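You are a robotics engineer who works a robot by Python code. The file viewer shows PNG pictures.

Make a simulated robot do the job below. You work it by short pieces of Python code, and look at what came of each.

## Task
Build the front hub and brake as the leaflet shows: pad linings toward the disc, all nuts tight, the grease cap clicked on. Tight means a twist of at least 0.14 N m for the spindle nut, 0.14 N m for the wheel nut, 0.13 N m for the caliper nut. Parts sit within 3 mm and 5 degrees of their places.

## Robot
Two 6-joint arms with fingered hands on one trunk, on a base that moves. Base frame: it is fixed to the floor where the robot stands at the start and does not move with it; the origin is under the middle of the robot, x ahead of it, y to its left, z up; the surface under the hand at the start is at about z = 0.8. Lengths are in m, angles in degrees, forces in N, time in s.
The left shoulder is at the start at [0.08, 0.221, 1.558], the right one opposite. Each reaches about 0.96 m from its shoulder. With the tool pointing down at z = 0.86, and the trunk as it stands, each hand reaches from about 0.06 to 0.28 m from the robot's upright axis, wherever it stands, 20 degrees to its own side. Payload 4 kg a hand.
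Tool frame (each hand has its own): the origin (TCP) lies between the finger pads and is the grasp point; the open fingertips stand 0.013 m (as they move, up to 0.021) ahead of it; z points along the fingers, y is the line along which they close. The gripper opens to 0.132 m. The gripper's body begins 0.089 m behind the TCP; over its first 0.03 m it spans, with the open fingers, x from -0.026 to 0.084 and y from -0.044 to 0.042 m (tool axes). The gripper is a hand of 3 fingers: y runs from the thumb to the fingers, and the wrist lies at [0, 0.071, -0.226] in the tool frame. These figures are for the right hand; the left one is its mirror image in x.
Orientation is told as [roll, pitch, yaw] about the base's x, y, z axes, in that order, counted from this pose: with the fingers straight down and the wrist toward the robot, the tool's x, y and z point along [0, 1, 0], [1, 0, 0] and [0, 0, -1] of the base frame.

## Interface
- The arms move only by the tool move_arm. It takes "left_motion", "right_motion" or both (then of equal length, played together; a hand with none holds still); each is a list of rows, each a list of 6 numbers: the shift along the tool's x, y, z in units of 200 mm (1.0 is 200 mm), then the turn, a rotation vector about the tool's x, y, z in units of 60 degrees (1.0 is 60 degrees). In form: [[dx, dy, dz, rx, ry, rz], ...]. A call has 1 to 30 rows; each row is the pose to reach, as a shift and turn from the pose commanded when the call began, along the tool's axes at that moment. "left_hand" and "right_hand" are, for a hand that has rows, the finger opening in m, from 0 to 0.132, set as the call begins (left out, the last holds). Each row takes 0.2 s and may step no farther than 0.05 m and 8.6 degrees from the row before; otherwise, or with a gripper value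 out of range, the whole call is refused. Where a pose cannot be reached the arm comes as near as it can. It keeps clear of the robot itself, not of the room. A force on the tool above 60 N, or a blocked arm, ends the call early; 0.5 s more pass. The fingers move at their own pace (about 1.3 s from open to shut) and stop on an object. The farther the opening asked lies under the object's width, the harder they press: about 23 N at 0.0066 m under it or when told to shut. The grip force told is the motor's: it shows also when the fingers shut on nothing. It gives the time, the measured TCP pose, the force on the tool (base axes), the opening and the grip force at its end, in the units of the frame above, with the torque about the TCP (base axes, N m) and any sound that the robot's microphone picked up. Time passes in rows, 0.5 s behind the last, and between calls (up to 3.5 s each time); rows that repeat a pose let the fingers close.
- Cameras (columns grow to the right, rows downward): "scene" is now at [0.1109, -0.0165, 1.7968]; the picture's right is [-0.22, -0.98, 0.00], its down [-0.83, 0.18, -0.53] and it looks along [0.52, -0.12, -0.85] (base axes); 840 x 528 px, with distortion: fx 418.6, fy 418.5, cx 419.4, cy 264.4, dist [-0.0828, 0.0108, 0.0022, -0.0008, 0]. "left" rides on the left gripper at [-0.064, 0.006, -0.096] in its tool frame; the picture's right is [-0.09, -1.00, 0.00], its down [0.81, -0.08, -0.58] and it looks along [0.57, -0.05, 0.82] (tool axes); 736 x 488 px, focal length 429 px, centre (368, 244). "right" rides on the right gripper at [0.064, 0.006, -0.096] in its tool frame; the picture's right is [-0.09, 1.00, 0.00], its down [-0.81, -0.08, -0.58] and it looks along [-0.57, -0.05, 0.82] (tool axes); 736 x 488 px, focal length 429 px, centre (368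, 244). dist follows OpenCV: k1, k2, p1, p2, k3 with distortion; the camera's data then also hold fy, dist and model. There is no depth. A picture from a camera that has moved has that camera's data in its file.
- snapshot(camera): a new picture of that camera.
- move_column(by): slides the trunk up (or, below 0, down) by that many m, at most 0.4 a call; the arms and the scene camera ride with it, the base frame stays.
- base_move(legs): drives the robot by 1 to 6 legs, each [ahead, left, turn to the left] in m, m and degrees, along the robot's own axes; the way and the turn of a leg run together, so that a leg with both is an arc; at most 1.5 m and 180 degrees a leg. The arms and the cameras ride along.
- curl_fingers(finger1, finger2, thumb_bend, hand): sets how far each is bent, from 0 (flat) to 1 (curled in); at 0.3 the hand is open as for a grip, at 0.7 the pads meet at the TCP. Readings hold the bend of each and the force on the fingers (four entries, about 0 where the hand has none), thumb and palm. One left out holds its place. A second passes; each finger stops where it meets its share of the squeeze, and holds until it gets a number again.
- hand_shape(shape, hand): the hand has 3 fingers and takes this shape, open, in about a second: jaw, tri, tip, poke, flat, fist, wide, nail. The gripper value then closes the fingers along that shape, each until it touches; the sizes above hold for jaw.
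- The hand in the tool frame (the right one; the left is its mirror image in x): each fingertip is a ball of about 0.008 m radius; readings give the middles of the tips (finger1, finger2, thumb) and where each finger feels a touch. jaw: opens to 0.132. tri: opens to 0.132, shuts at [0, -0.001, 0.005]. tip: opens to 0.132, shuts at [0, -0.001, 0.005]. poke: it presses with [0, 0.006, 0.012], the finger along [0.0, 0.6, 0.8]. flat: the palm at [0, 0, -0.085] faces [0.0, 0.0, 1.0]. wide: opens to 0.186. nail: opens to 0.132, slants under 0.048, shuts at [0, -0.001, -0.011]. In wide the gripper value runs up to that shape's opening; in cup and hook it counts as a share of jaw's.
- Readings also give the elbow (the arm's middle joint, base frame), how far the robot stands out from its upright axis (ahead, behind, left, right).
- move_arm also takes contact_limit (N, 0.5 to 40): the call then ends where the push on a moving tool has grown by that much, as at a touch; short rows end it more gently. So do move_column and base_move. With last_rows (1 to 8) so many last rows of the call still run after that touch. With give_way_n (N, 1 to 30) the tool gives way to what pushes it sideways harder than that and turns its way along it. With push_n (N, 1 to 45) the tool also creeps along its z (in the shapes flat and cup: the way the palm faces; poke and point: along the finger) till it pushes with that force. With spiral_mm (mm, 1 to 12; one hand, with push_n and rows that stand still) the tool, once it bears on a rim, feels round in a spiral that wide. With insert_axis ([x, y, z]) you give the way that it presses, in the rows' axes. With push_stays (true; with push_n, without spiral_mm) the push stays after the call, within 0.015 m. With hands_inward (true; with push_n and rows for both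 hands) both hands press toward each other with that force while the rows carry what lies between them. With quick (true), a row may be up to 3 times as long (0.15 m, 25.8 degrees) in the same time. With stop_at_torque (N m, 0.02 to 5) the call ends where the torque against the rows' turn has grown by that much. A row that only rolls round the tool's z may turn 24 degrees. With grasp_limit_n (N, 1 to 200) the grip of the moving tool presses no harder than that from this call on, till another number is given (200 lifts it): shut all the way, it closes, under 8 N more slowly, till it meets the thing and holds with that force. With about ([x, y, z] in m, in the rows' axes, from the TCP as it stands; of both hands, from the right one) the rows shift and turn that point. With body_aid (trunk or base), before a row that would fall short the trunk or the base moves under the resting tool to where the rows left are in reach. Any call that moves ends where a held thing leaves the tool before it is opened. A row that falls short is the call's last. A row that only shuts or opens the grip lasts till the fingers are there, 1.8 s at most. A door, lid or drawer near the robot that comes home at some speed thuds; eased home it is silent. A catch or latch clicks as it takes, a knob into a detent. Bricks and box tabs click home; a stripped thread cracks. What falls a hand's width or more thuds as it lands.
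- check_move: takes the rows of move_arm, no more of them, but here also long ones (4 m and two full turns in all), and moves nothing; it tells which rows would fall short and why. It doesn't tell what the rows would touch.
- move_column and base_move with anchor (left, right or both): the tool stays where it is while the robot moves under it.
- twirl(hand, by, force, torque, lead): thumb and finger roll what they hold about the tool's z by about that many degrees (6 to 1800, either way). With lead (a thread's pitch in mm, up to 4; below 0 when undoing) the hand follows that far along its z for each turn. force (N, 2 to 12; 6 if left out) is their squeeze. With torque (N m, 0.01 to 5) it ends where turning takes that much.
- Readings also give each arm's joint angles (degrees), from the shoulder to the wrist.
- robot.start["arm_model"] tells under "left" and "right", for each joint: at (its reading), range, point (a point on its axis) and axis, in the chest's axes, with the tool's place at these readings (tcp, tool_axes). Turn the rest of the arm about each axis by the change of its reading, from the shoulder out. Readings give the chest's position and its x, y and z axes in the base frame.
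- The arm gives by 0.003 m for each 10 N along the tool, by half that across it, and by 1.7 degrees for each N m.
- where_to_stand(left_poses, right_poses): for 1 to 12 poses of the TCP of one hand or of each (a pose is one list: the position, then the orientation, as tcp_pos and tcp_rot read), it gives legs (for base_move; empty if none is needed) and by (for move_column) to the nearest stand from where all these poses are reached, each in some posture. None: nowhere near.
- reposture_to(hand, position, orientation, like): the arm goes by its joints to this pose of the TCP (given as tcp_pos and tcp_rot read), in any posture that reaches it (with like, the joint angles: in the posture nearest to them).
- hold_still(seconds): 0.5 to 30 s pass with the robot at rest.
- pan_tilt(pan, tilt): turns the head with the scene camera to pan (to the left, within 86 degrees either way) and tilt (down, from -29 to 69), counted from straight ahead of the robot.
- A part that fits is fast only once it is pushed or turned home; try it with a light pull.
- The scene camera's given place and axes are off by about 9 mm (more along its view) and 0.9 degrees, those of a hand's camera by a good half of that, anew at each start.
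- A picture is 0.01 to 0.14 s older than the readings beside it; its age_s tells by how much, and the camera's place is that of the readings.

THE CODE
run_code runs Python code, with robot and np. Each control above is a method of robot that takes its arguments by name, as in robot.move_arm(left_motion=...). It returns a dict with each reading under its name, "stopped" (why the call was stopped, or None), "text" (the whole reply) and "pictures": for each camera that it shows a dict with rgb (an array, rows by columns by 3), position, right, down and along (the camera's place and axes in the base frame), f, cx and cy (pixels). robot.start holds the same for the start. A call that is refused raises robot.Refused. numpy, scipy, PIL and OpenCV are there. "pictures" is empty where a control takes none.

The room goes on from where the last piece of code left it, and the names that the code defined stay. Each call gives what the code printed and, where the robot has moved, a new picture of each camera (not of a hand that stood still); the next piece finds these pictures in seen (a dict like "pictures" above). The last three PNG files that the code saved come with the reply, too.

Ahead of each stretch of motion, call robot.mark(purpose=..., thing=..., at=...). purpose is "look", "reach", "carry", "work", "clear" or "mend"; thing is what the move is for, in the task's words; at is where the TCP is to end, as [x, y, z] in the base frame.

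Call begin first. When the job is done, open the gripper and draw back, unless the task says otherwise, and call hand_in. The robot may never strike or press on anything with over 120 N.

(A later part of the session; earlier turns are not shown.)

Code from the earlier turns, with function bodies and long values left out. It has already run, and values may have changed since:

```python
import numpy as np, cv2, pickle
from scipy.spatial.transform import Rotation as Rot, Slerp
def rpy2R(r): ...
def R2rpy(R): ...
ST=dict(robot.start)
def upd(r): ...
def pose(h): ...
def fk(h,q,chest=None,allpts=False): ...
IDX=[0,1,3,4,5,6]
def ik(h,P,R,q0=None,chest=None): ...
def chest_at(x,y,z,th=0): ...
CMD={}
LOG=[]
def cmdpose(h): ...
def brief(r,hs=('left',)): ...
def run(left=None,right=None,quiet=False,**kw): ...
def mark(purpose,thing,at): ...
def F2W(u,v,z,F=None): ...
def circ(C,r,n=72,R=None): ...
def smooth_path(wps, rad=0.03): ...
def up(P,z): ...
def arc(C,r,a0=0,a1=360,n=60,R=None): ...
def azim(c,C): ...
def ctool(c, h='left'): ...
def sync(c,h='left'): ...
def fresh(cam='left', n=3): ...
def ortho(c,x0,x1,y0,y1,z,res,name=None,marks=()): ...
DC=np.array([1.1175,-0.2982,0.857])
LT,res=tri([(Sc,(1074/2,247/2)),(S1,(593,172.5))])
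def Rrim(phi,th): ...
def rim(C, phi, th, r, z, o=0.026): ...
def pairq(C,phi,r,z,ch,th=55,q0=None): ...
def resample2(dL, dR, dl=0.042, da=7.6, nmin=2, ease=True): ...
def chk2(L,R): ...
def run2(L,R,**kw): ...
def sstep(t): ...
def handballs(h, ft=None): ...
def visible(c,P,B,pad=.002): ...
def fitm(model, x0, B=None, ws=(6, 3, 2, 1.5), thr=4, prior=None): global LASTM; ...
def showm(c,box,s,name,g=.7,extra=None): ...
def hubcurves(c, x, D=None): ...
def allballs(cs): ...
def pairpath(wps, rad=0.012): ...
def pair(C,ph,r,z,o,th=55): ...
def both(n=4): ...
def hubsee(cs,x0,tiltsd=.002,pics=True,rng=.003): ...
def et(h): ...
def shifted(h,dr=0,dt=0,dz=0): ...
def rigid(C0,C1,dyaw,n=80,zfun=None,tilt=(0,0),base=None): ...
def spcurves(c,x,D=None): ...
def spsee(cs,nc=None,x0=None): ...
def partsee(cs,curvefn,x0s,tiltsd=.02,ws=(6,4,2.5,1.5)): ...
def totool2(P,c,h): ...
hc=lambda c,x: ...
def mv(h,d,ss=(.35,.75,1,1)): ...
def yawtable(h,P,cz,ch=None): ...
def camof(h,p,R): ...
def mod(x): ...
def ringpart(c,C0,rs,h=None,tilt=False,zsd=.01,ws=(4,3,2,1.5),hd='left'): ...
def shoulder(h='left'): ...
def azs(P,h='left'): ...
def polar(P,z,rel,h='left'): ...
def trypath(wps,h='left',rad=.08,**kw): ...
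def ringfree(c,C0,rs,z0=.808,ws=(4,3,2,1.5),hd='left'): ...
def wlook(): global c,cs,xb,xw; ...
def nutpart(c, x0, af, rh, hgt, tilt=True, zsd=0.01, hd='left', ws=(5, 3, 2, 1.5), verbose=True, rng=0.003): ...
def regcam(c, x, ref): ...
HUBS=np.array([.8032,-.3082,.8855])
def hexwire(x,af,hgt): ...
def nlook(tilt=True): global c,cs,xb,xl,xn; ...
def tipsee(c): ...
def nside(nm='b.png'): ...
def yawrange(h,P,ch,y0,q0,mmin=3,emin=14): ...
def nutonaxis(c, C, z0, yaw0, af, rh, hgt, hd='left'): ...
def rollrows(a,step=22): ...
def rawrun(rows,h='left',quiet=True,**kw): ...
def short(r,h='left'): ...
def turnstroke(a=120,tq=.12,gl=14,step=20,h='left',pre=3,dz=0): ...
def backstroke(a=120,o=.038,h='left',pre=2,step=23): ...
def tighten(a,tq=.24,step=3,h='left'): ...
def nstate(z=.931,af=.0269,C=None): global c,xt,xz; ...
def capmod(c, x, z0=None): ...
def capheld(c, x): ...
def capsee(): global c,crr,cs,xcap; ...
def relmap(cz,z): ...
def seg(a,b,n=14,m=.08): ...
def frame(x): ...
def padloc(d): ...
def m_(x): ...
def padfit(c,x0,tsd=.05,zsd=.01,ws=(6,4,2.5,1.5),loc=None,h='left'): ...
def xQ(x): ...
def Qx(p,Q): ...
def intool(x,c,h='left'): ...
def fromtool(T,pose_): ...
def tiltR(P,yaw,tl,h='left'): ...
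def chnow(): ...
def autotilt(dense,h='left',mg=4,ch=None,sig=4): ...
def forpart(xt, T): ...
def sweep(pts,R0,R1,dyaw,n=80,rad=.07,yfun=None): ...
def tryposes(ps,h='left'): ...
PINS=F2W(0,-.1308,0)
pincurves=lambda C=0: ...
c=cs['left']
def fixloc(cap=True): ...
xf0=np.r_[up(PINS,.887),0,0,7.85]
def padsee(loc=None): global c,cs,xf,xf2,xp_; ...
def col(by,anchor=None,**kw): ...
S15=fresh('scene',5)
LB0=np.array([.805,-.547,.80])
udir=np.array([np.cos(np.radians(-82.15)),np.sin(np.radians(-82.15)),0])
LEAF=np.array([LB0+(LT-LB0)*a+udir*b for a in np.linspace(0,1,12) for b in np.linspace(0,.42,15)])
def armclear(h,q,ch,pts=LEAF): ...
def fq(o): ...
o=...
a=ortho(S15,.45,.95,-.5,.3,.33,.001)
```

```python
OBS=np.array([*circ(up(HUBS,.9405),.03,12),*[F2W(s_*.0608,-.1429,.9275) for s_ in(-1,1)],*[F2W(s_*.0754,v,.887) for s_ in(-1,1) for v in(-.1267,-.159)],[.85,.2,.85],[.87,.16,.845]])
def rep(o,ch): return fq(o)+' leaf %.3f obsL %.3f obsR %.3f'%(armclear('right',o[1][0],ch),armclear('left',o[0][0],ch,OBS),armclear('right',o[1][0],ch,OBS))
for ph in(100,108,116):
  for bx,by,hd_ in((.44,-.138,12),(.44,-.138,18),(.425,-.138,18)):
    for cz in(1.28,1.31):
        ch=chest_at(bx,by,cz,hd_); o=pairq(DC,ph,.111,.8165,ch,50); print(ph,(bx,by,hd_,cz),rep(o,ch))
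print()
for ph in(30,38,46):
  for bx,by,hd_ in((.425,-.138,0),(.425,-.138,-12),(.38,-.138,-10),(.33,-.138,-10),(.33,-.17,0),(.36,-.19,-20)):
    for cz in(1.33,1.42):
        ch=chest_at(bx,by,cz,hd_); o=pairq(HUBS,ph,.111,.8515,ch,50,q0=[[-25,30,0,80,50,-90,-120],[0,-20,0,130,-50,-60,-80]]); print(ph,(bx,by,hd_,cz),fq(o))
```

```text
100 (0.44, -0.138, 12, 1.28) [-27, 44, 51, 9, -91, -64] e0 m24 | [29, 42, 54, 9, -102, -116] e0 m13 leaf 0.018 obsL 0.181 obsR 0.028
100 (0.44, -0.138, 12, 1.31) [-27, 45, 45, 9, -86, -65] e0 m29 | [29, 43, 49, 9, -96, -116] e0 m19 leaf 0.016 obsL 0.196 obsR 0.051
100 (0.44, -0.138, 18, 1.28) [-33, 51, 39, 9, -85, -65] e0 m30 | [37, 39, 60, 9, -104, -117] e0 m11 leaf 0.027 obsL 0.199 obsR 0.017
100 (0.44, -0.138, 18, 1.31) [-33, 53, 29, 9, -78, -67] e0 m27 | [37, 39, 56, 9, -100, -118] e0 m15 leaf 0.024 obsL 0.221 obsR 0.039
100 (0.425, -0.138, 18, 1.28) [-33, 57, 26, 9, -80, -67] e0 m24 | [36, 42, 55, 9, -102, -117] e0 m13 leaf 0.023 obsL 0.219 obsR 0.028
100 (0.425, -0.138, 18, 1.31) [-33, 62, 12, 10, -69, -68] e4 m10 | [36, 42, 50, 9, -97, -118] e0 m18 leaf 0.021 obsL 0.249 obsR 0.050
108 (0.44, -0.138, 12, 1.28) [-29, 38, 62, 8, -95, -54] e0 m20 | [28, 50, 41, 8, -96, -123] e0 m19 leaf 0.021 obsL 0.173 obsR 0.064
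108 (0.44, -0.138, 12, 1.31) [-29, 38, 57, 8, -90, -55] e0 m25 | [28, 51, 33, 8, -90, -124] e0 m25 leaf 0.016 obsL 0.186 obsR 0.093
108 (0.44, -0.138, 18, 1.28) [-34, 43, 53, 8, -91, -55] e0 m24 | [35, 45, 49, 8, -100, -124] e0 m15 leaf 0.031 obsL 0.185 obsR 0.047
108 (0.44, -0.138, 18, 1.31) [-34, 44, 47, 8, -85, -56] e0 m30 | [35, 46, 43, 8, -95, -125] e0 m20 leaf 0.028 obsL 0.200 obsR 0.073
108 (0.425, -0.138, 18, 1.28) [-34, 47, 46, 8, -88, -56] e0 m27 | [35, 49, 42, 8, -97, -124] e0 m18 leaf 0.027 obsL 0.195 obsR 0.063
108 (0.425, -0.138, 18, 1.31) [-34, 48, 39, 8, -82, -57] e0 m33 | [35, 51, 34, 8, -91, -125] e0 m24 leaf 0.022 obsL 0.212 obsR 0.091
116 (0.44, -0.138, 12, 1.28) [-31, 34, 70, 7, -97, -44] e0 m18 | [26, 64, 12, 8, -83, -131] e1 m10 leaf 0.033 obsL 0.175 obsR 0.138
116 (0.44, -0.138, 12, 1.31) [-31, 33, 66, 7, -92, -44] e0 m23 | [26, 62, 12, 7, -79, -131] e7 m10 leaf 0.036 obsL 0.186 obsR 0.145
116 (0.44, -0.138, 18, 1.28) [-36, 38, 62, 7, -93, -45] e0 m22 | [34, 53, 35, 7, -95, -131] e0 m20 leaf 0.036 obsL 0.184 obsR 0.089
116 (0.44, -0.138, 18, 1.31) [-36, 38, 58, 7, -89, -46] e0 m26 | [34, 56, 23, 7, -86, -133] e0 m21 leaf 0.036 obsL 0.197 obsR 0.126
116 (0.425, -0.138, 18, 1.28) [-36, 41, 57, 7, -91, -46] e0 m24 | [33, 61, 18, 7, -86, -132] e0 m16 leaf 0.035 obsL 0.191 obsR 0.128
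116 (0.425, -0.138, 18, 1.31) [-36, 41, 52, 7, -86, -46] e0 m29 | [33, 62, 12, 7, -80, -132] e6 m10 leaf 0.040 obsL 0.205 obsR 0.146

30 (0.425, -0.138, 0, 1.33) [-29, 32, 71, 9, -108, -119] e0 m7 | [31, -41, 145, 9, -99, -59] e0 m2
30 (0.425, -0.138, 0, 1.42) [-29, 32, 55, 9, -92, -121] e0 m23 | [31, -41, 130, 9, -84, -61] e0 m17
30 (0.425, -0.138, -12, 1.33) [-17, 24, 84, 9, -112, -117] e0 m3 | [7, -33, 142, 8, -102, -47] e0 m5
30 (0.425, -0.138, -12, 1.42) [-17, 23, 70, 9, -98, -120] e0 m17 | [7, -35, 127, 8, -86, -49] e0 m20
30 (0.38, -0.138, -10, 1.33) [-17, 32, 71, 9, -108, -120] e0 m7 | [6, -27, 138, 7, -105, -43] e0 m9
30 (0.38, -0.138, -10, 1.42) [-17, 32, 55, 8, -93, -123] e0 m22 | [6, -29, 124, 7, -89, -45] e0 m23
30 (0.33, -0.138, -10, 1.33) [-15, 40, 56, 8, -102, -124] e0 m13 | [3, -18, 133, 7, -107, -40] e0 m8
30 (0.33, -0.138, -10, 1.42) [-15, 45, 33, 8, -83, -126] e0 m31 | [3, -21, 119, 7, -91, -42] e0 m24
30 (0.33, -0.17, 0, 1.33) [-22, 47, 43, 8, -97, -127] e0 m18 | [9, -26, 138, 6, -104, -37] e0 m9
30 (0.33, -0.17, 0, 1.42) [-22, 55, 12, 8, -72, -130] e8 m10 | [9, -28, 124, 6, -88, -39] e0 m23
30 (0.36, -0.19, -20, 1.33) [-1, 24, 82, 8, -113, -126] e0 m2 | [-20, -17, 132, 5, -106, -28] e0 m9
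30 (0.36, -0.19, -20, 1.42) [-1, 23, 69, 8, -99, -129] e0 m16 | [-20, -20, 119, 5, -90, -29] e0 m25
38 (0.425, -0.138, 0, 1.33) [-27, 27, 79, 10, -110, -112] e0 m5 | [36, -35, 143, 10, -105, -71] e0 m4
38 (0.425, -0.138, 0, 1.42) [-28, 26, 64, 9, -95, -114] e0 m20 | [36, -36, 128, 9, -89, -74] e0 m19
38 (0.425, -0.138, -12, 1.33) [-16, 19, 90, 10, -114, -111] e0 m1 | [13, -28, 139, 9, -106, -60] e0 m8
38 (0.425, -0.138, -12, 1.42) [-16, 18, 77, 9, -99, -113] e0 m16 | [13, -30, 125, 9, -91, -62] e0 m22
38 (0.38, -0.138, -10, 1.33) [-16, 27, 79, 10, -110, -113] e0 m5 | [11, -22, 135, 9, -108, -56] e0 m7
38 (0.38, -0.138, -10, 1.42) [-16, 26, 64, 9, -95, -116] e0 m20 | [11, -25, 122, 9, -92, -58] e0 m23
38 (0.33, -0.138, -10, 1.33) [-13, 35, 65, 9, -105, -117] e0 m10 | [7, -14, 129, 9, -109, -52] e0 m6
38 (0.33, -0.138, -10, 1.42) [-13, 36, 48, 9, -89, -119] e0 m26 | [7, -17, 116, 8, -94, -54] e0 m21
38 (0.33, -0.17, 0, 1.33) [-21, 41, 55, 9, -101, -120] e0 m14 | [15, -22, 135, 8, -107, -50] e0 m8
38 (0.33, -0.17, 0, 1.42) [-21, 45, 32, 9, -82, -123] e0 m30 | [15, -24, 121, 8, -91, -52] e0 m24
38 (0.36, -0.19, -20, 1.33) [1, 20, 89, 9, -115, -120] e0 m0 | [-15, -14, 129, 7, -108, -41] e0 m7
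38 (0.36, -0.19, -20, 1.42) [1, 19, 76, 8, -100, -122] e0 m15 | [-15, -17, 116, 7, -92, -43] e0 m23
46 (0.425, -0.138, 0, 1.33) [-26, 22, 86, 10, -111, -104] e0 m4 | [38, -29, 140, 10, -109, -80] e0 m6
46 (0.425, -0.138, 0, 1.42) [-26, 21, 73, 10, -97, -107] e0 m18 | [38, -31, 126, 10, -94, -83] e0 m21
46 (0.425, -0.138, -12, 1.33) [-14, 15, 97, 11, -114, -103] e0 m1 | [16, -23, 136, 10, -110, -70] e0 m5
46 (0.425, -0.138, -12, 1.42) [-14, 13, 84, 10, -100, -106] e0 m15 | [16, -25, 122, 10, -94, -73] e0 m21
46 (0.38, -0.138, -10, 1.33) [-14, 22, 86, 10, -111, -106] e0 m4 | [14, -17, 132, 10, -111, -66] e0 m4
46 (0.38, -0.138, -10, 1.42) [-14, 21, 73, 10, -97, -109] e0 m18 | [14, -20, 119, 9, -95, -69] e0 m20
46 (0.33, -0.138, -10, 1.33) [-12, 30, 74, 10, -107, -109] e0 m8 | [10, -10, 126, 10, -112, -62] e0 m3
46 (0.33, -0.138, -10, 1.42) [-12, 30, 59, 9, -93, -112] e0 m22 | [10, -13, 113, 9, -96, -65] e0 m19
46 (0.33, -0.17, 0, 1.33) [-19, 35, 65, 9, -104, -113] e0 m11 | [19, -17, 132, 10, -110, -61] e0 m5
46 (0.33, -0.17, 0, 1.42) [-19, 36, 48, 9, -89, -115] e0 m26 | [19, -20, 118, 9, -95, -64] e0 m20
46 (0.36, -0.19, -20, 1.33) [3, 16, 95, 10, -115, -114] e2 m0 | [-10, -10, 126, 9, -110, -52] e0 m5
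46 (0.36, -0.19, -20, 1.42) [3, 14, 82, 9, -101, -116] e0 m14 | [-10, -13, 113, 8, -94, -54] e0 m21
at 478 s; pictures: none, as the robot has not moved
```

```python
def mirror(R): return R
BP=(.435,-.138,18); CZP=1.30; PHL=108.
chP=chest_at(BP[0],BP[1],CZP,BP[2]); oP=pairq(DC,PHL,.135,.8175,chP,50); print(rep(oP,chP)); oG=pairq(DC,PHL,.111,.8165,chP,50); print(rep(oG,chP))
ch0=chnow(); print(ch0[0])
for i,h in enumerate(('left','right')):
    qa=np.array(ST[h+'_joint angles']); qb=oP[i][0]; print(h,qa,np.round(qb))
    for t in np.linspace(0,1,8):
        q=qa+(qb-qa)*t; p,R=fk(h,q,ch0); print('  %.2f'%t,p,np.round(R2rpy(R)),'z axis',np.round(R[:,2],2),'leaf %.3f obs %.3f'%(armclear(h,q,ch0),armclear(h,q,ch0,OBS)))
```

```text
[-32, 41, 53, 9, -89, -57] e0 m26 | [37, 52, 34, 8, -92, -127] e0 m23 leaf 0.010 obsL 0.182 obsR 0.093
[-34, 45, 47, 8, -86, -56] e0 m29 | [35, 47, 43, 8, -96, -125] e0 m19 leaf 0.027 obsL 0.198 obsR 0.069
[ 0.4259 -0.1402  1.4429]
left [ -51.1   37.9    0.    44.6   34.5 -100.3   59.2] [-32.  41.   0.  53.   9. -89. -57.]
  0.00 [ 0.8129 -0.4014  0.8618] [-3. -2.  8.] z axis [ 0.03 -0.05 -1.  ] leaf 0.100 obs 0.011
  0.14 [ 0.8597 -0.4153  0.8736] [-13.  -8.  -1.] z axis [ 0.13 -0.22 -0.97] leaf 0.088 obs -0.002
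  0.29 [ 0.9015 -0.4248  0.8907] [-20. -17. -11.] z axis [ 0.2  -0.39 -0.9 ] leaf 0.084 obs 0.001
  0.43 [ 0.9373 -0.4288  0.9107] [-24. -26. -21.] z axis [ 0.23 -0.53 -0.82] leaf 0.089 obs 0.029
  0.57 [ 0.9669 -0.4267  0.9314] [-25. -35. -33.] z axis [ 0.21 -0.64 -0.74] leaf 0.100 obs 0.061
  0.71 [ 0.9906 -0.4176  0.9506] [-21. -44. -48.] z axis [ 0.16 -0.72 -0.68] leaf 0.116 obs 0.093
  0.86 [ 1.0096 -0.4014  0.9666] [-12. -49. -68.] z axis [ 0.09 -0.76 -0.64] leaf 0.136 obs 0.125
  1.00 [ 1.0255 -0.3775  0.9785] [ -0. -50. -90.] z axis [ 0.   -0.76 -0.64] leaf 0.162 obs 0.157
right [-38.7 -61.    0.  140.5 -45.8 -74.2 -48.9] [  37.   52.    0.   34.    8.  -92. -127.]
  0.00 [ 0.6381 -0.3677  0.9261] [-28.  -3. 110.] z axis [ 0.43  0.21 -0.88] leaf 0.265 obs 0.134
  0.14 [ 0.6654 -0.3443  0.836 ] [-19.  -6. 104.] z axis [ 0.29  0.18 -0.94] leaf 0.226 obs 0.090
  0.29 [ 0.7216 -0.3253  0.7755] [-10. -11.  98.] z axis [ 0.15  0.22 -0.97] leaf 0.191 obs 0.032
  0.43 [ 0.7998 -0.3265  0.7491] [ -3. -18.  93.] z axis [ 0.03  0.31 -0.95] leaf 0.147 obs -0.039
  0.57 [ 0.8862 -0.3587  0.7585] [  2. -25.  89.] z axis [-0.04  0.43 -0.9 ] leaf 0.079 obs -0.025
  0.71 [ 0.9632 -0.4245  0.8028] [  5. -34.  87.] z axis [-0.06  0.55 -0.83] leaf 0.009 obs 0.020
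  0.86 [ 1.0139 -0.5182  0.878 ] [  5. -42.  86.] z axis [-0.05  0.67 -0.74] leaf -0.009 obs 0.113
  1.00 [ 1.0259 -0.626   0.9781] [  0. -50.  90.] z axis [-0.    0.77 -0.64] leaf 0.001 obs 0.239
at 478 s; pictures: none, as the robot has not moved
```

```python
l=[l for l in LOG if abs(l['time']-448.6)<.1][0]; print(l['left_shape'],l['left_opening'],l['left_bend'],l['left_fingertips'],'|',l['right_shape'],l['right_opening'],l['right_bend'],l['right_fingertips'])
print(handballs('right'))
for l in LOG:
    if l['left_grip_force']>8 and l['right_grip_force']>8: print(l['time'],l['left_shape'],l['right_shape'],l['left_opening'],l['right_opening'],l['left_finger forces'],l['right_finger forces'],l['left_force'],l['right_force'])
```

```text
tip 0.0274 [0.62, 0.62, 0.62] [[-0.0118, 0.0221, 0.0049], [0.0122, 0.0216, 0.0043], [0.0003, -0.023, 0.0039]] | jaw 0.0282 [0.62, 0.62, 0.61] [[0.0125, 0.0208, 0.0048], [-0.0115, 0.0222, 0.0041], [0.0002, -0.0228, 0.0047]]
[[ 0.012   0.0208  0.0048  0.0087]
 [ 0.012   0.0237  0.0008  0.0089]
 [ 0.012   0.0267 -0.0031  0.0091]
 [ 0.012   0.0296 -0.0071  0.0094]
 [ 0.012   0.0325 -0.011   0.0096]
 [ 0.012   0.0355 -0.015   0.0098]
 [ 0.012   0.0355 -0.015   0.0098]
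 [ 0.012   0.0375 -0.0214  0.01  ]
 [ 0.012   0.0395 -0.0278  0.0103]
 [ 0.012   0.0416 -0.0342  0.0105]
 [ 0.012   0.0436 -0.0406  0.0108]
 [ 0.012   0.0457 -0.047   0.011 ]
 [ 0.012   0.0457 -0.047   0.011 ]
 [ 0.012   0.0434 -0.0539  0.011 ]
 [ 0.012   0.0412 -0.0607  0.011 ]
 [ 0.012   0.039  -0.0676  0.011 ]
 [ 0.012   0.0367 -0.0744  0.011 ]
 [ 0.012   0.0345 -0.0813  0.011 ]
 [ 0.012   0.0322 -0.0881  0.011 ]
 [ 0.012   0.03   -0.095   0.011 ]
 [-0.012   0.0222  0.0041  0.0087]
 [-0.012   0.0251  0.0003  0.0089]
 [-0.012   0.028  -0.0035  0.0091]
 [-0.012   0.0308 -0.0074  0.0094]
 [-0.012   0.0337 -0.0112  0.0096]
 [-0.012   0.0366 -0.015   0.0098]
 [-0.012   0.0366 -0.015   0.0098]
 [-0.012   0.0385 -0.0214  0.01  ]
 [-0.012   0.0404 -0.0278  0.0103]
 [-0.012   0.0424 -0.0342  0.0105]
 [-0.012   0.0443 -0.0406  0.0108]
 [-0.012   0.0462 -0.047   0.011 ]
 [-0.012   0.0462 -0.047   0.011 ]
 [-0.012   0.0439 -0.0539  0.011 ]
 [-0.012   0.0416 -0.0607  0.011 ]
 [-0.012   0.0393 -0.0676  0.011 ]
 [-0.012   0.0369 -0.0744  0.011 ]
 [-0.012   0.0346 -0.0813  0.011 ]
 [-0.012   0.0323 -0.0881  0.011 ]
 [-0.012   0.03   -0.095   0.011 ]
 [ 0.     -0.0228  0.0047  0.0087]
 [ 0.     -0.0249  0.0008  0.0089]
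 [ 0.     -0.027  -0.0032  0.0091]
 [ 0.     -0.0291 -0.0071  0.0094]
 [ 0.     -0.0311 -0.0111  0.0096]
 [ 0.     -0.0332 -0.015   0.0098]
 [ 0.     -0.0332 -0.015   0.0098]
 [ 0.     -0.0364 -0.021   0.01  ]
 [ 0.     -0.0395 -0.027   0.0103]
 [ 0.     -0.0426 -0.033   0.0105]
 [ 0.     -0.0457 -0.039   0.0108]
 [ 0.     -0.0489 -0.045   0.011 ]
 [ 0.     -0.0489 -0.045   0.011 ]
 [ 0.     -0.0462 -0.0521  0.011 ]
 [ 0.     -0.0435 -0.0593  0.011 ]
 [ 0.     -0.0408 -0.0664  0.011 ]
 [ 0.     -0.0381 -0.0736  0.011 ]
 [ 0.     -0.0354 -0.0807  0.011 ]
 [ 0.     -0.0327 -0.0879  0.011 ]
 [ 0.     -0.03   -0.095   0.011 ]]
203.4 jaw jaw 0.019 0.0286 [7.3, 10.1, 0.0, 0.1, 21.6, 0.0] [12.0, 11.9, 0.1, 0.0, 20.0, 0.0] [-2.1, 2.4, 0.1] [-3.0, -1.7, 3.7]
206.3 jaw jaw 0.0183 0.0297 [7.2, 7.9, 0.1, 0.0, 17.0, 0.1] [2.6, 3.0, 0.0, 0.0, 2.8, 0.1] [-0.3, 3.0, 0.2] [-1.3, 1.2, 2.5]
207.6 jaw jaw 0.0183 0.0287 [7.1, 7.7, 0.1, 0.0, 18.7, 0.0] [6.8, 8.0, 0.1, 0.0, 12.9, 0.0] [0.0, -0.1, 1.1] [1.0, 3.9, 2.2]
211.7 jaw jaw 0.0183 0.0176 [7.6, 7.1, 0.1, 0.0, 17.6, 0.0] [4.2, 5.1, 0.0, 0.0, 16.4, 0.0] [-0.4, 1.2, -0.3] [0.2, -0.7, -1.0]
212.8 jaw jaw 0.0182 0.0168 [7.1, 6.6, 0.0, 0.1, 18.9, 0.0] [3.6, 4.2, 0.1, 0.0, 15.8, 0.0] [-0.1, -0.3, -4.6] [0.0, -0.1, -7.6]
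215.5 jaw jaw 0.0182 0.0161 [6.4, 6.0, 0.0, 0.0, 17.3, 0.0] [1.2, 1.7, 0.1, 0.0, 11.4, 0.0] [0.3, 0.6, -4.9] [-1.2, -0.9, -8.3]
219.6 jaw jaw 0.018 0.0159 [7.7, 8.2, 0.0, 0.0, 22.5, 0.0] [8.0, 9.4, 0.1, 0.1, 24.1, 0.1] [-2.3, 0.6, -6.6] [2.8, -0.1, -6.4]
222.8 jaw jaw 0.0173 0.0158 [8.7, 12.1, 0.1, 0.1, 25.3, 0.0] [6.9, 7.7, 0.0, 0.1, 23.4, 0.0] [-3.2, -0.6, -4.7] [3.2, 0.7, -9.1]
224.7 jaw jaw 0.0173 0.0158 [8.1, 11.6, 0.0, 0.0, 25.0, 0.1] [7.6, 8.8, 0.1, 0.0, 24.5, 0.0] [-2.2, -0.3, -5.4] [2.2, 1.2, -8.8]
228.1 jaw jaw 0.0173 0.0158 [8.7, 10.8, 0.0, 0.1, 24.8, 0.1] [5.9, 9.7, 0.0, 0.0, 23.9, 0.0] [-4.9, -0.9, -5.4] [4.2, 0.7, -9.3]
229.0 jaw jaw 0.0173 0.0159 [7.4, 11.6, 0.1, 0.0, 24.8, 0.0] [7.4, 10.1, 0.0, 0.0, 24.9, 0.0] [-1.6, -2.6, -5.9] [2.8, 2.1, -8.0]
231.4 jaw jaw 0.0174 0.0157 [7.1, 11.0, 0.1, 0.0, 23.5, 0.0] [9.6, 9.9, 0.1, 0.0, 24.3, 0.2] [-1.4, -0.4, -4.2] [-1.1, 1.2, -3.9]
232.5 jaw jaw 0.0185 0.0158 [12.9, 13.7, 0.1, 0.0, 19.4, 0.1] [14.3, 12.8, 0.2, 0.1, 20.6, 0.0] [1.0, 1.1, 7.1] [-1.3, -2.3, 6.7]
at 478 s; pictures: none, as the robot has not moved
```

```python
THD=53
oP=pairq(DC,PHL,.133,.8165,chP,THD); print(rep(oP,chP)); oG=pairq(DC,PHL,.112,.815,chP,THD); print(rep(oG,chP))
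def handpts(h,p,R,o=.03):
    sx=1 if h=='right' else -1; w=o/2
    L_=[(0,s_*(w+.008),.005,.012) for s_ in(-1,1)]+[(x_,w+.008,.005,.012) for x_ in(-.012,.012)]+[(x_,w+.03,-.045,.013) for x_ in(-.012,.012)]+[(0,-w-.033,-.045,.013),(0,0,-.11,.045),(sx*.064,.006,-.105,.028),(sx*.035,0,-.11,.035)]
    return np.array([np.r_[p+R@np.array(l[:3]),l[3]] for l in L_])
def pathclear(h,ps,pts,ch=None,q=None,o=.03):
    ch=ch or chnow(); q=np.array(ST[h+'_joint angles']) if q is None else q; m1=m2=9; mg=99; er=0; qs=[]
    for p,R in ps:
        q,e,m=ik(h,p,R,q,ch); mg=min(mg,m); er=max(er,e); qs.append(q); m1=min(m1,armclear(h,q,ch,pts)); B_=handpts(h,p,R,o)
        m2=min(m2,(np.linalg.norm(pts[:,None]-B_[None,:,:3],axis=2)-B_[:,3]).min())
    return 'arm %.3f hand %.3f margin %.0f err %.1f q %s'%(m1,m2,mg,er,np.round(q[IDX]).astype(int).tolist())
def sweep2(pts,R0,R1,n=80,rad=.07,f=None):
    d=smooth_path([(np.array(P,float),R0) for P in pts],rad); P=np.array([p for p,_ in d]); s=np.r_[0,np.cumsum(np.linalg.norm(np.diff(P,axis=0),axis=1))]; t=np.linspace(0,1,n)
    Ps=np.c_[[np.interp(t*s[-1],s,P[:,k]) for k in range(3)]].T; f=f or (lambda t:t); E=Rot.from_matrix(R0.T@R1).as_rotvec()
    return [(Ps[i],R0@Rot.from_rotvec(E*f(t[i])).as_matrix()) for i in range(n)]
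pL,RL=fk('left',oP[0][0],ch0)
p,R=ctool(c); p1=p+[0,0,.045]
dL=sweep2([p1,(.82,-.395,.965),(.90,-.37,1.0),pL],R,RL,rad=.06,f=lambda t:np.interp(t,[0,.05,1],[0,0,1])); dL=autotilt(dL,sig=3)
print(pathclear('left',dL[::3],OBS,o=.05),pathclear('left',dL[::3],LEAF))
pr,Rr_=pose('right'); RM=Rrim(-90,38)
dR=sweep2([pr,(.655,-.39,.985),(.72,-.455,1.02)],Rr_,RM,rad=.06); dR=autotilt(dR,'right',sig=3)
print(pathclear('right',dR[::3]+dR[-1:],OBS),pathclear('right',dR[::3],LEAF))
```

```text
[-32, 40, 54, 11, -87, -58] e0 m28 | [38, 55, 26, 10, -89, -128] e0 m24 leaf 0.004 obsL 0.175 obsR 0.109
[-33, 43, 49, 11, -85, -57] e0 m30 | [36, 50, 36, 10, -94, -126] e0 m21 leaf 0.019 obsL 0.188 obsR 0.080
tilt max 16, short by 0.0
arm 0.021 hand 0.033 margin 4 err 0.0 q [-32, 40, 55, 11, -89, -56] arm 0.103 hand 0.082 margin 4 err 0.0 q [-32, 40, 55, 11, -89, -56]
tilt max 44, short by 44.0
arm 0.099 hand 0.075 margin 0 err 77.9 q [41, -14, 138, 0, -115, -130] arm 0.168 hand 0.172 margin 0 err 77.9 q [41, -15, 139, 0, -115, -130]
at 478 s; pictures: none, as the robot has not moved
```

```python
def armclear(h,q,ch,pts=LEAF):
    o=fk(h,q,ch,allpts=True); e=(o[5]-o[3]); e/=np.linalg.norm(e)
    segs=[(o[1],o[3],.055),(o[3],o[3]+e*.02,.066),(o[3],o[4],.044),(o[4],o[4]+e*.04,.038),(o[4],o[5],.031),(o[5],o[6],.048),(o[6],o[6]*.4+o[7]*.6,.045)]; m=9
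    for a,b,r_ in segs:
        t=np.clip((pts-a)@(b-a)/((b-a)@(b-a)),0,1); m=min(m,np.linalg.norm(pts-(a+t[:,None]*(b-a)),axis=1).min()-r_)
    return m
for ph in(104,108):
  for bx,by,hd_ in((.435,-.138,18),(.455,-.14,18),(.455,-.14,21),(.465,-.145,20)):
    for cz in(1.26,1.29):
        ch=chest_at(bx,by,cz,hd_); print(ph,(bx,by,hd_,cz),rep(pairq(DC,ph,.133,.8165,ch,THD),ch),'| grip leaf %.3f obsR %.3f'%(lambda o:(armclear('right',o[1][0],ch),armclear('right',o[1][0],ch,OBS)))(pairq(DC,ph,.112,.815,ch,THD)))
for q in([20,-5,0,112,-10,-100,-85],[20,0,0,115,-25,-95,-70],[25,10,0,105,-25,-95,-80],[15,5,0,110,-25,-100,-80]):
    p,R=fk('right',np.array(q,float),ch0); print(q,p,np.round(R2rpy(R)),np.round(R[:,2],2))
```

```text
104 (0.435, -0.138, 18, 1.26) [-31, 44, 54, 12, -92, -62] e0 m23 | [39, 48, 47, 11, -102, -123] e0 m13 leaf 0.026 obsL 0.175 obsR 0.043 | grip leaf 0.039 obsR 0.031
104 (0.435, -0.138, 18, 1.29) [-31, 44, 49, 12, -87, -63] e0 m28 | [39, 48, 41, 11, -97, -124] e0 m18 leaf 0.020 obsL 0.190 obsR 0.074 | grip leaf 0.035 obsR 0.059
104 (0.455, -0.14, 18, 1.26) [-31, 40, 62, 12, -95, -61] e0 m20 | [39, 43, 56, 11, -106, -123] e0 m9 leaf 0.032 obsL 0.165 obsR 0.021 | grip leaf 0.045 obsR 0.012
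104 (0.455, -0.14, 18, 1.29) [-31, 39, 57, 12, -91, -62] e0 m24 | [39, 43, 51, 11, -101, -124] e0 m14 leaf 0.028 obsL 0.178 obsR 0.049 | grip leaf 0.040 obsR 0.038
104 (0.455, -0.14, 21, 1.26) [-34, 42, 57, 12, -94, -62] e0 m21 | [43, 42, 58, 11, -107, -123] e0 m8 leaf 0.037 obsL 0.171 obsR 0.015 | grip leaf 0.050 obsR 0.007
104 (0.455, -0.14, 21, 1.29) [-34, 42, 52, 12, -89, -63] e0 m26 | [43, 42, 53, 11, -103, -124] e0 m12 leaf 0.033 obsL 0.185 obsR 0.042 | grip leaf 0.045 obsR 0.033
104 (0.465, -0.145, 20, 1.26) [-33, 39, 63, 12, -96, -62] e0 m19 | [42, 40, 62, 11, -109, -123] e0 m6 leaf 0.037 obsL 0.165 obsR 0.006 | grip leaf 0.049 obsR -0.001
104 (0.465, -0.145, 20, 1.29) [-33, 39, 58, 12, -91, -62] e0 m24 | [42, 40, 57, 11, -104, -124] e0 m11 leaf 0.032 obsL 0.178 obsR 0.033 | grip leaf 0.044 obsR 0.025
108 (0.435, -0.138, 18, 1.26) [-32, 41, 60, 11, -94, -57] e0 m21 | [38, 52, 39, 10, -99, -127] e0 m16 leaf 0.027 obsL 0.172 obsR 0.066 | grip leaf 0.042 obsR 0.047
108 (0.435, -0.138, 18, 1.29) [-32, 40, 56, 11, -89, -58] e0 m26 | [38, 54, 30, 10, -92, -128] e0 m23 leaf 0.021 obsL 0.186 obsR 0.104 | grip leaf 0.037 obsR 0.079
108 (0.455, -0.14, 18, 1.26) [-32, 37, 67, 11, -97, -56] e0 m18 | [38, 46, 49, 10, -104, -126] e0 m11 leaf 0.034 obsL 0.164 obsR 0.037 | grip leaf 0.047 obsR 0.024
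108 (0.455, -0.14, 18, 1.29) [-32, 36, 63, 11, -92, -57] e0 m23 | [38, 47, 44, 10, -99, -127] e0 m16 leaf 0.029 obsL 0.176 obsR 0.068 | grip leaf 0.042 obsR 0.052
108 (0.455, -0.14, 21, 1.26) [-35, 39, 63, 11, -95, -57] e0 m20 | [42, 45, 52, 10, -105, -127] e0 m10 leaf 0.038 obsL 0.169 obsR 0.030 | grip leaf 0.051 obsR 0.018
108 (0.455, -0.14, 21, 1.29) [-35, 39, 59, 11, -90, -58] e0 m25 | [42, 45, 47, 10, -100, -128] e0 m15 leaf 0.034 obsL 0.182 obsR 0.060 | grip leaf 0.048 obsR 0.046
108 (0.465, -0.145, 20, 1.26) [-33, 36, 68, 11, -97, -56] e0 m18 | [41, 43, 56, 10, -107, -126] e0 m8 leaf 0.036 obsL 0.164 obsR 0.020 | grip leaf 0.048 obsR 0.010
108 (0.465, -0.145, 20, 1.29) [-33, 36, 64, 11, -93, -57] e0 m22 | [41, 43, 51, 10, -102, -127] e0 m13 leaf 0.035 obsL 0.176 obsR 0.048 | grip leaf 0.047 obsR 0.036
[20, -5, 0, 112, -10, -100, -85] [ 0.8783 -0.4414  0.903 ] [ -9. -31.  68.] [ 0.34  0.41 -0.85]
[20, 0, 0, 115, -25, -95, -70] [ 0.9426 -0.5364  0.9704] [-30. -22.  59.] [ 0.59  0.02 -0.81]
[25, 10, 0, 105, -25, -95, -80] [ 0.9736 -0.5917  0.9758] [-26. -18.  61.] [ 0.51  0.04 -0.86]
[15, 5, 0, 110, -25, -100, -80] [ 0.9588 -0.493   0.9612] [-21. -18.  68.] [ 0.44  0.14 -0.89]
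at 478 s; pictures: none, as the robot has not moved
```

```python
BP=(.452,-.14,19); CZP=1.285; chP=chest_at(BP[0],BP[1],CZP,BP[2]); oP=pairq(DC,PHL,.134,.8165,chP,THD); print(rep(oP,chP))
pL,RL=fk('left',oP[0][0],ch0); print(pL)
p,R=ctool(c); p1=p+[0,0,.045]
dL=sweep2([p1,(.82,-.395,.965),(.90,-.37,1.0),pL],R,RL,rad=.06,f=lambda t:np.interp(t,[0,.05,1],[0,0,1])); dL=autotilt(dL,sig=3)
print(pathclear('left',dL[::3],OBS,o=.05),pathclear('left',dL[::3],LEAF))
for P,rp_ in(((.74,-.43,1.0),[-38,-12,85]),((.76,-.44,.995),[-38,-15,75]),((.72,-.42,.99),[-36,-8,95])):
    dR=sweep2([pr,(.66,-.385,.975),P],Rr_,rpy2R(rp_),rad=.06)
    print(pathclear('right',dR[::3]+dR[-1:],OBS),pathclear('right',dR[::3],LEAF))
```

```text
[-33, 38, 61, 11, -92, -57] e0 m23 | [39, 47, 44, 10, -99, -127] e0 m16 leaf 0.030 obsL 0.177 obsR 0.064
[ 1.0058 -0.3805  0.9931]
tilt max 16, short by 0.0
arm 0.026 hand 0.032 margin 5 err 0.0 q [-33, 37, 62, 11, -93, -56] arm 0.108 hand 0.082 margin 5 err 0.0 q [-33, 37, 62, 11, -93, -56]
arm 0.099 hand 0.056 margin 0 err 6.6 q [14, -45, 147, -28, -68, -79] arm 0.196 hand 0.160 margin 0 err 6.6 q [14, -45, 147, -28, -68, -79]
arm 0.088 hand 0.046 margin 0 err 3.3 q [10, -39, 145, -31, -78, -67] arm 0.177 hand 0.141 margin 0 err 3.3 q [10, -40, 145, -31, -78, -68]
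arm 0.103 hand 0.057 margin 0 err 5.2 q [18, -49, 147, -23, -58, -92] arm 0.210 hand 0.174 margin 0 err 5.2 q [18, -49, 147, -23, -58, -92]
at 478 s; pictures: none, as the robot has not moved
```

```python
for P,rp_ in(((.80,-.425,.99),[-30,-15,78]),((.81,-.43,.995),[-32,-15,75])):
    dR=sweep2([pr,(.69,-.39,.965),P],Rr_,rpy2R(rp_),rad=.06)
    print(pathclear('right',dR[::3]+dR[-1:],OBS),pathclear('right',dR[::3],LEAF))
import dis
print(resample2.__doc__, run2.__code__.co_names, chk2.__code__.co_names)
L_,R_=resample2(dL,dR); print(len(L_))
for (a,A_),(b,B_) in zip(L_,R_):
    ha,hb=handpts('left',a,A_,.05),handpts('right',b,B_); print(np.round(a,3),np.round(b,3),'%.3f'%(np.linalg.norm(ha[:,None,:3]-hb[None,:,:3],axis=2)-ha[:,3:]-hb[None,:,3]).min())
```

```text
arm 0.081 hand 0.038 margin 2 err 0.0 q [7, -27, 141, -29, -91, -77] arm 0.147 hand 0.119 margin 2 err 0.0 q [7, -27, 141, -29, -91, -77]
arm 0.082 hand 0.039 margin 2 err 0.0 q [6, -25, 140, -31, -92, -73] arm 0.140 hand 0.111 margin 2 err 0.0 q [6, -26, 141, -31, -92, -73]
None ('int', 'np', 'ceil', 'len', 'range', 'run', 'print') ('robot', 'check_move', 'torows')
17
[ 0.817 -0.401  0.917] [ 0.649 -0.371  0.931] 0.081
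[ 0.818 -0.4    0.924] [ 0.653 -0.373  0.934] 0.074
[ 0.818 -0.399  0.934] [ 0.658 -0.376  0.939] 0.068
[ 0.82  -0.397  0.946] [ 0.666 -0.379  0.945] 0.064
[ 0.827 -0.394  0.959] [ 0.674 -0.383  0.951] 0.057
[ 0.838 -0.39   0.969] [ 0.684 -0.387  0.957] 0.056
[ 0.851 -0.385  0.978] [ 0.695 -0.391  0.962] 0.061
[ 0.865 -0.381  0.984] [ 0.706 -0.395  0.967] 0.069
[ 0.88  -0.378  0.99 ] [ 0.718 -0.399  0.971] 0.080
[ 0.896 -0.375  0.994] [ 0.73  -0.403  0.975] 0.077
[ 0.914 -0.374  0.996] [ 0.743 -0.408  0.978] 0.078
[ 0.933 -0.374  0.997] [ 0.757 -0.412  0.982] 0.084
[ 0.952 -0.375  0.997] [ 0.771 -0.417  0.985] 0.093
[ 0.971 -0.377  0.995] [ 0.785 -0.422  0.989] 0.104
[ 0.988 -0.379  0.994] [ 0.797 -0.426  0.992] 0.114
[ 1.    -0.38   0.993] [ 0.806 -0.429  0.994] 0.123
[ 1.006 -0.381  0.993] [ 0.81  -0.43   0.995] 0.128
at 478 s; pictures: none, as the robot has not moved
```

```python
sync(c); p,R=cmdpose('left')
mark('clear','inner pad',p1)
r=run(left=[(p+[0,0,d],R) for d in(0,0,.004,.018,.035,.045)],left_hand=0.09,grasp_limit_n=200)
cs=both(); c=cs['left']; xpi=padfit(c,np.r_[up(PINS,.850),0,0,7.85]); xf2=padfit(c,xf0,tsd=.002,loc=fixloc(False)); print(xpi[:3]-xf2[:3])
print(chk2(L_,R_)[:300] if isinstance(chk2(L_,R_),str) else chk2(L_,R_))
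```

```text
!! off from commanded left [-0.001   0.0004 -0.0034] 0.18529704810214392
t=480.9 stopped=None
 left pos [0.8158, -0.4015, 0.9024] rot [-2.8, -1.4, 8.3] F [1.3, 0.8, 0.0] T [-0.02, -0.02, 0.02] open 0.0901 grip 0.2
 left joints allow a turn about the tool's z of: [20.0, -100.0]
part [ 0.8214 -0.4378  0.8497] [-0.6612 -0.3501] 8.03 inl 133/157 med 0.25 in tool [-0.0326  0.0001  0.0558] yaw rel -0.40
part [ 0.821  -0.4375  0.8869] [1.0129 0.3114] 7.95 inl 51/74 med 0.24 in tool [-0.0342  0.0006  0.0186] yaw rel -0.49
[ 0.0004 -0.0002 -0.0373]
every row is in reach
left fingertips at the last pose, as now bent (base frame): [[0.992, -0.417, 1.03], [1.016, -0.418, 1.031], [1.005, -0.351, 0.944]]
right fingertips at the last pose, as now bent (base frame): [[0.809, -0.405, 0.99], [0.828, -0.413, 1.003], [0.807, -0.451, 0.986]]
at 481 s; pictures: scene, left
```

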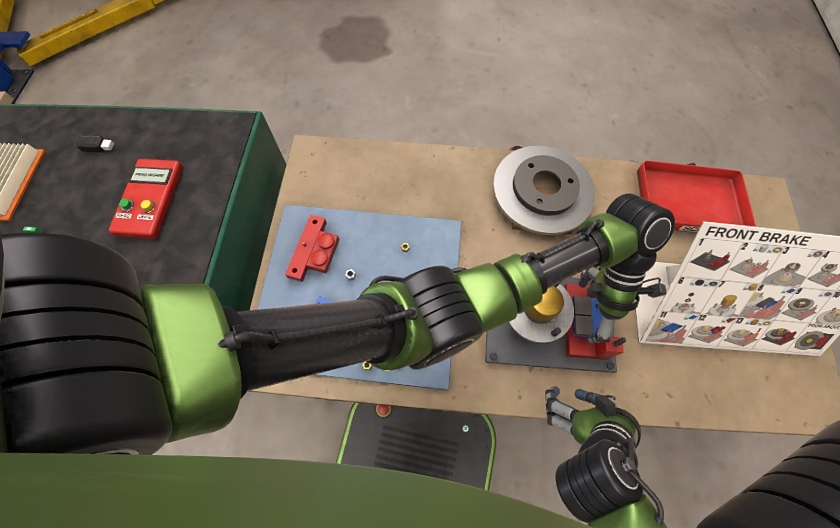

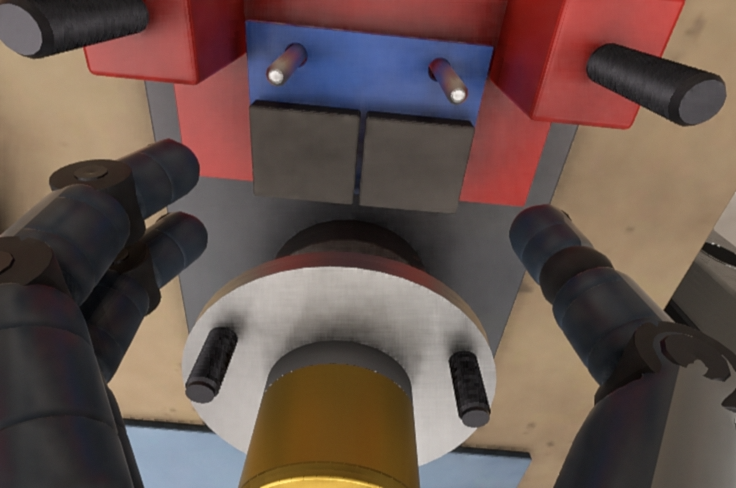

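```python
mark('reach','disc',rim(DC,PHL,THD,.112,.815,.024)[0])
r=run(left=L_,right=R_,left_hand=0.025,right_hand=0.025)
def base(legs,**kw):
    r=robot.base_move(legs=legs,**kw); upd(r); LOG.append(r); CMD['left']=None; CMD['right']=None; brief(r,['left','right']); print(r['robot x, y, heading'],r['chest position']); return r
def legto(x,y,hd):
    bx,by,th=ST['robot x, y, heading']; d=np.array([x-bx,y-by]); a=np.radians(hd-th); t=np.radians(th)
    d=np.array([[np.cos(t),np.sin(t)],[-np.sin(t),np.cos(t)]])@d
    if abs(a)>1e-6:
        V=np.array([[np.sin(a),-(1-np.cos(a))],[1-np.cos(a),np.sin(a)]])/a; d=np.linalg.solve(V,d)
    return [float(d[0]),float(d[1]),float(hd-th)]
print(legto(*BP))
if not r['stopped']: r=base([legto(*BP)])
```

```text
!! off from commanded left [-0.0016 -0.001  -0.0028] 0.5235539254654973
t=484.8 stopped=None
 left pos [1.0042, -0.3815, 0.9903] rot [-0.2, -52.4, -90.9] F [0.3, -0.1, 0.3] T [0.02, 0.01, -0.01] open 0.0257 grip 0.1
 right pos [0.8109, -0.4291, 0.995] rot [-32.1, -14.9, 75.4] F [1.2, 0.6, 0.9] T [0.02, -0.01, 0.01] open 0.0244 grip 0.0
 left joints allow a turn about the tool's z of: [110.0, -240.0]
 right joints allow a turn about the tool's z of: [30.0, -50.0]
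[0.026133066586168322, -0.006332087974734656, 18.9]
t=486.8 stopped=None
 left pos [1.0772, -0.184, 0.9903] rot [-0.2, -52.9, -72.1] F [0.3, -0.6, -0.4] T [-0.02, 0.01, 0.01] open 0.0257 grip 0.1
 right pos [0.9092, -0.2923, 0.995] rot [-32.2, -14.8, 94.2] F [0.1, -0.8, -0.5] T [-0.01, 0.02, -0.02] open 0.0244 grip 0.1
[0.449, -0.1384, 19.0] [0.4549, -0.1403, 1.4423]
at 487 s; pictures: scene, right, left
```

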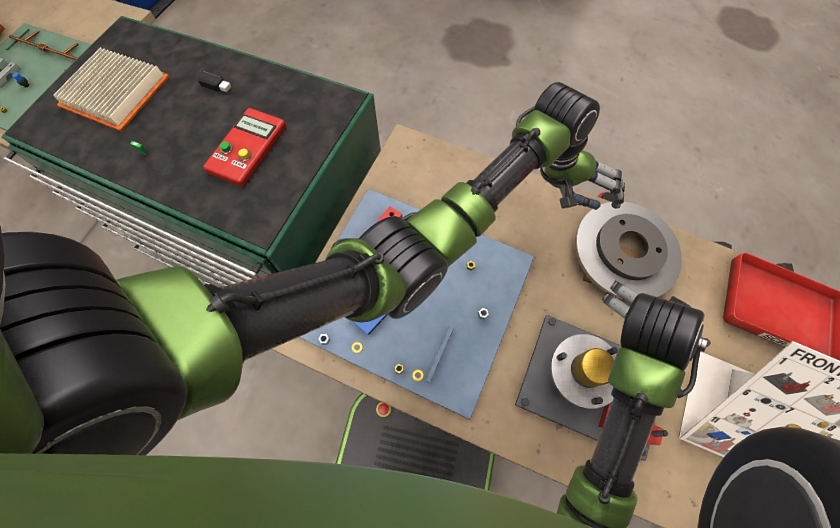

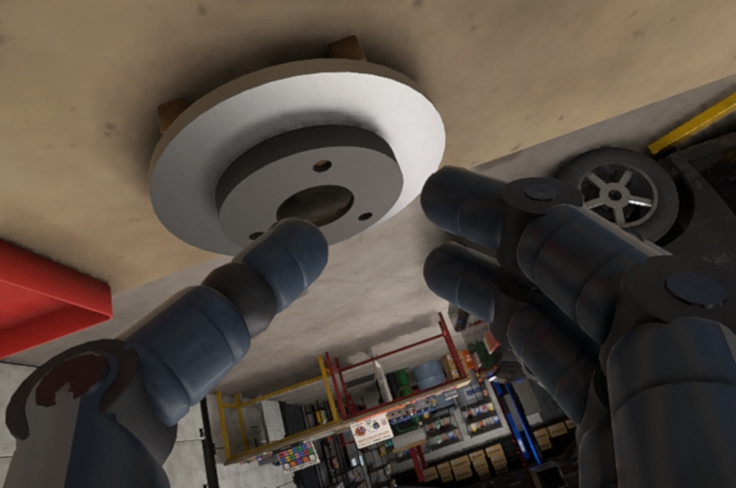

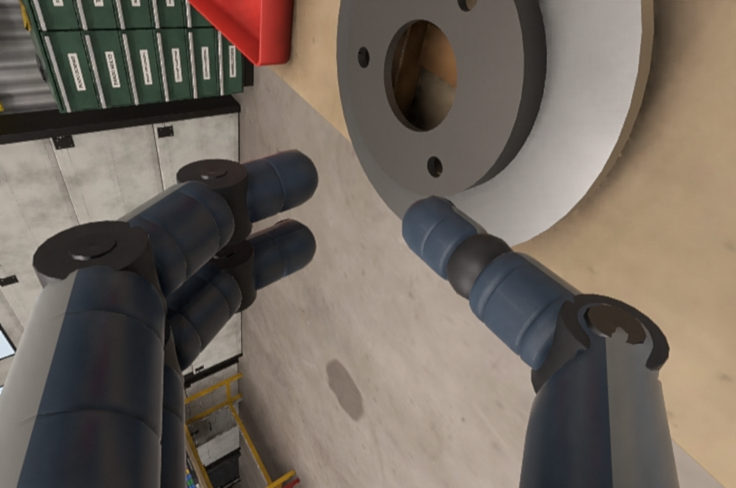

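```python
cs=both(); S16=fresh('scene',5)
# disc: origin on the hat's top, x[5] = direction of one hole
DD=dict(ro=.1195,zt=-.021,zb=-.032,rh=.075,rb=.0325,rs=.0566,hr=.0058)
def disccurves(c,x,d=None):
    d=d or DD; T=frame(x); az=azim(c,x[:3])-x[5]
    o=[arc([0,0,0],d['rh'],n=60),arc([0,0,0],d['rb'],n=36),arc([0,0,d['zt']],d['ro'],az-115,az+115,70),arc([0,0,d['zb']],d['ro'],az-55,az+55,30),arc([0,0,d['zt']],d['rh'],az-60,az+60,30)]
    o+=[arc(d['rs']*np.array([np.cos(a),np.sin(a),0]),d['hr'],n=14) for a in np.radians([0,120,240])]
    return [(c,T(P)) for P in o]
def discsee(cs,x0,tsd=.02,ws=(8,5,3,2,1.5),hs=('left','right')):
    B=allballs(cs); out={}
    for h in hs:
        best=None; x0h=np.array(x0[h] if isinstance(x0,dict) else x0,float)
        for dz in(0,-.002,.002):
            x1=x0h+[0,0,dz,0,0,0]; x,q=fitm(lambda x:disccurves(cs[h],x),x1,B,ws=ws,prior=[.01,.01,.01,tsd,tsd,5]); n=int(q.split()[1].split('/')[0])
            if best is None or n>best[0]: best=(n,x,q)
        out[h]=best[1]; print(h,best[1][:3],np.degrees(best[1][3:5]),round(best[1][5],2),best[2],'in tool',totool2(best[1][:3],cs[h],h))
    return out
xd=discsee(cs,np.r_[DC,0,0,47.7])
B=allballs(cs); K=list(DD)
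def m_(x):
    d=dict(zip(K,x[12:])); d['rs']=.0566; return disccurves(cs['left'],x[:6],d)+disccurves(cs['right'],x[6:12],d)
x,q=fitm(m_,np.r_[xd['left'],xd['right'],[DD[k] for k in K]],B,ws=(4,3,2,1.5),prior=[.01,.01,.002,.01,.01,5]*2+[.002]*4+[.002,.0001,.002]); print(x[:6],x[6:12],dict(zip(K,np.round(x[12:],4))),q)
showm(cs['left'],(320,0,680,270),2.8,'a.png'); showm(cs['right'],(130,20,470,270),3,'b.png')
```

```text
left [ 1.1145 -0.298   0.8577] [-0.2602 -0.2297] 46.86 inl 100/136 med 0.33 in tool [ 0.0009 -0.0341  0.1759]
right [ 1.1148 -0.2984  0.859 ] [0.0265 0.2951] 47.35 inl 173/221 med 0.29 in tool [-0.1058 -0.0548  0.2148]
[ 1.1164 -0.3006  0.8547 -0.0048 -0.0017 47.6339] [ 1.1202 -0.2982  0.8554  0.0037 -0.0013 47.6672] {'ro': np.float64(0.1216), 'zt': np.float64(-0.0201), 'zb': np.float64(-0.0323), 'rh': np.float64(0.0768), 'rb': np.float64(0.033), 'rs': np.float64(0.0566), 'hr': np.float64(0.0068)} inl 354/364 med 0.16
at 487 s; pictures: a.png, b.png
```

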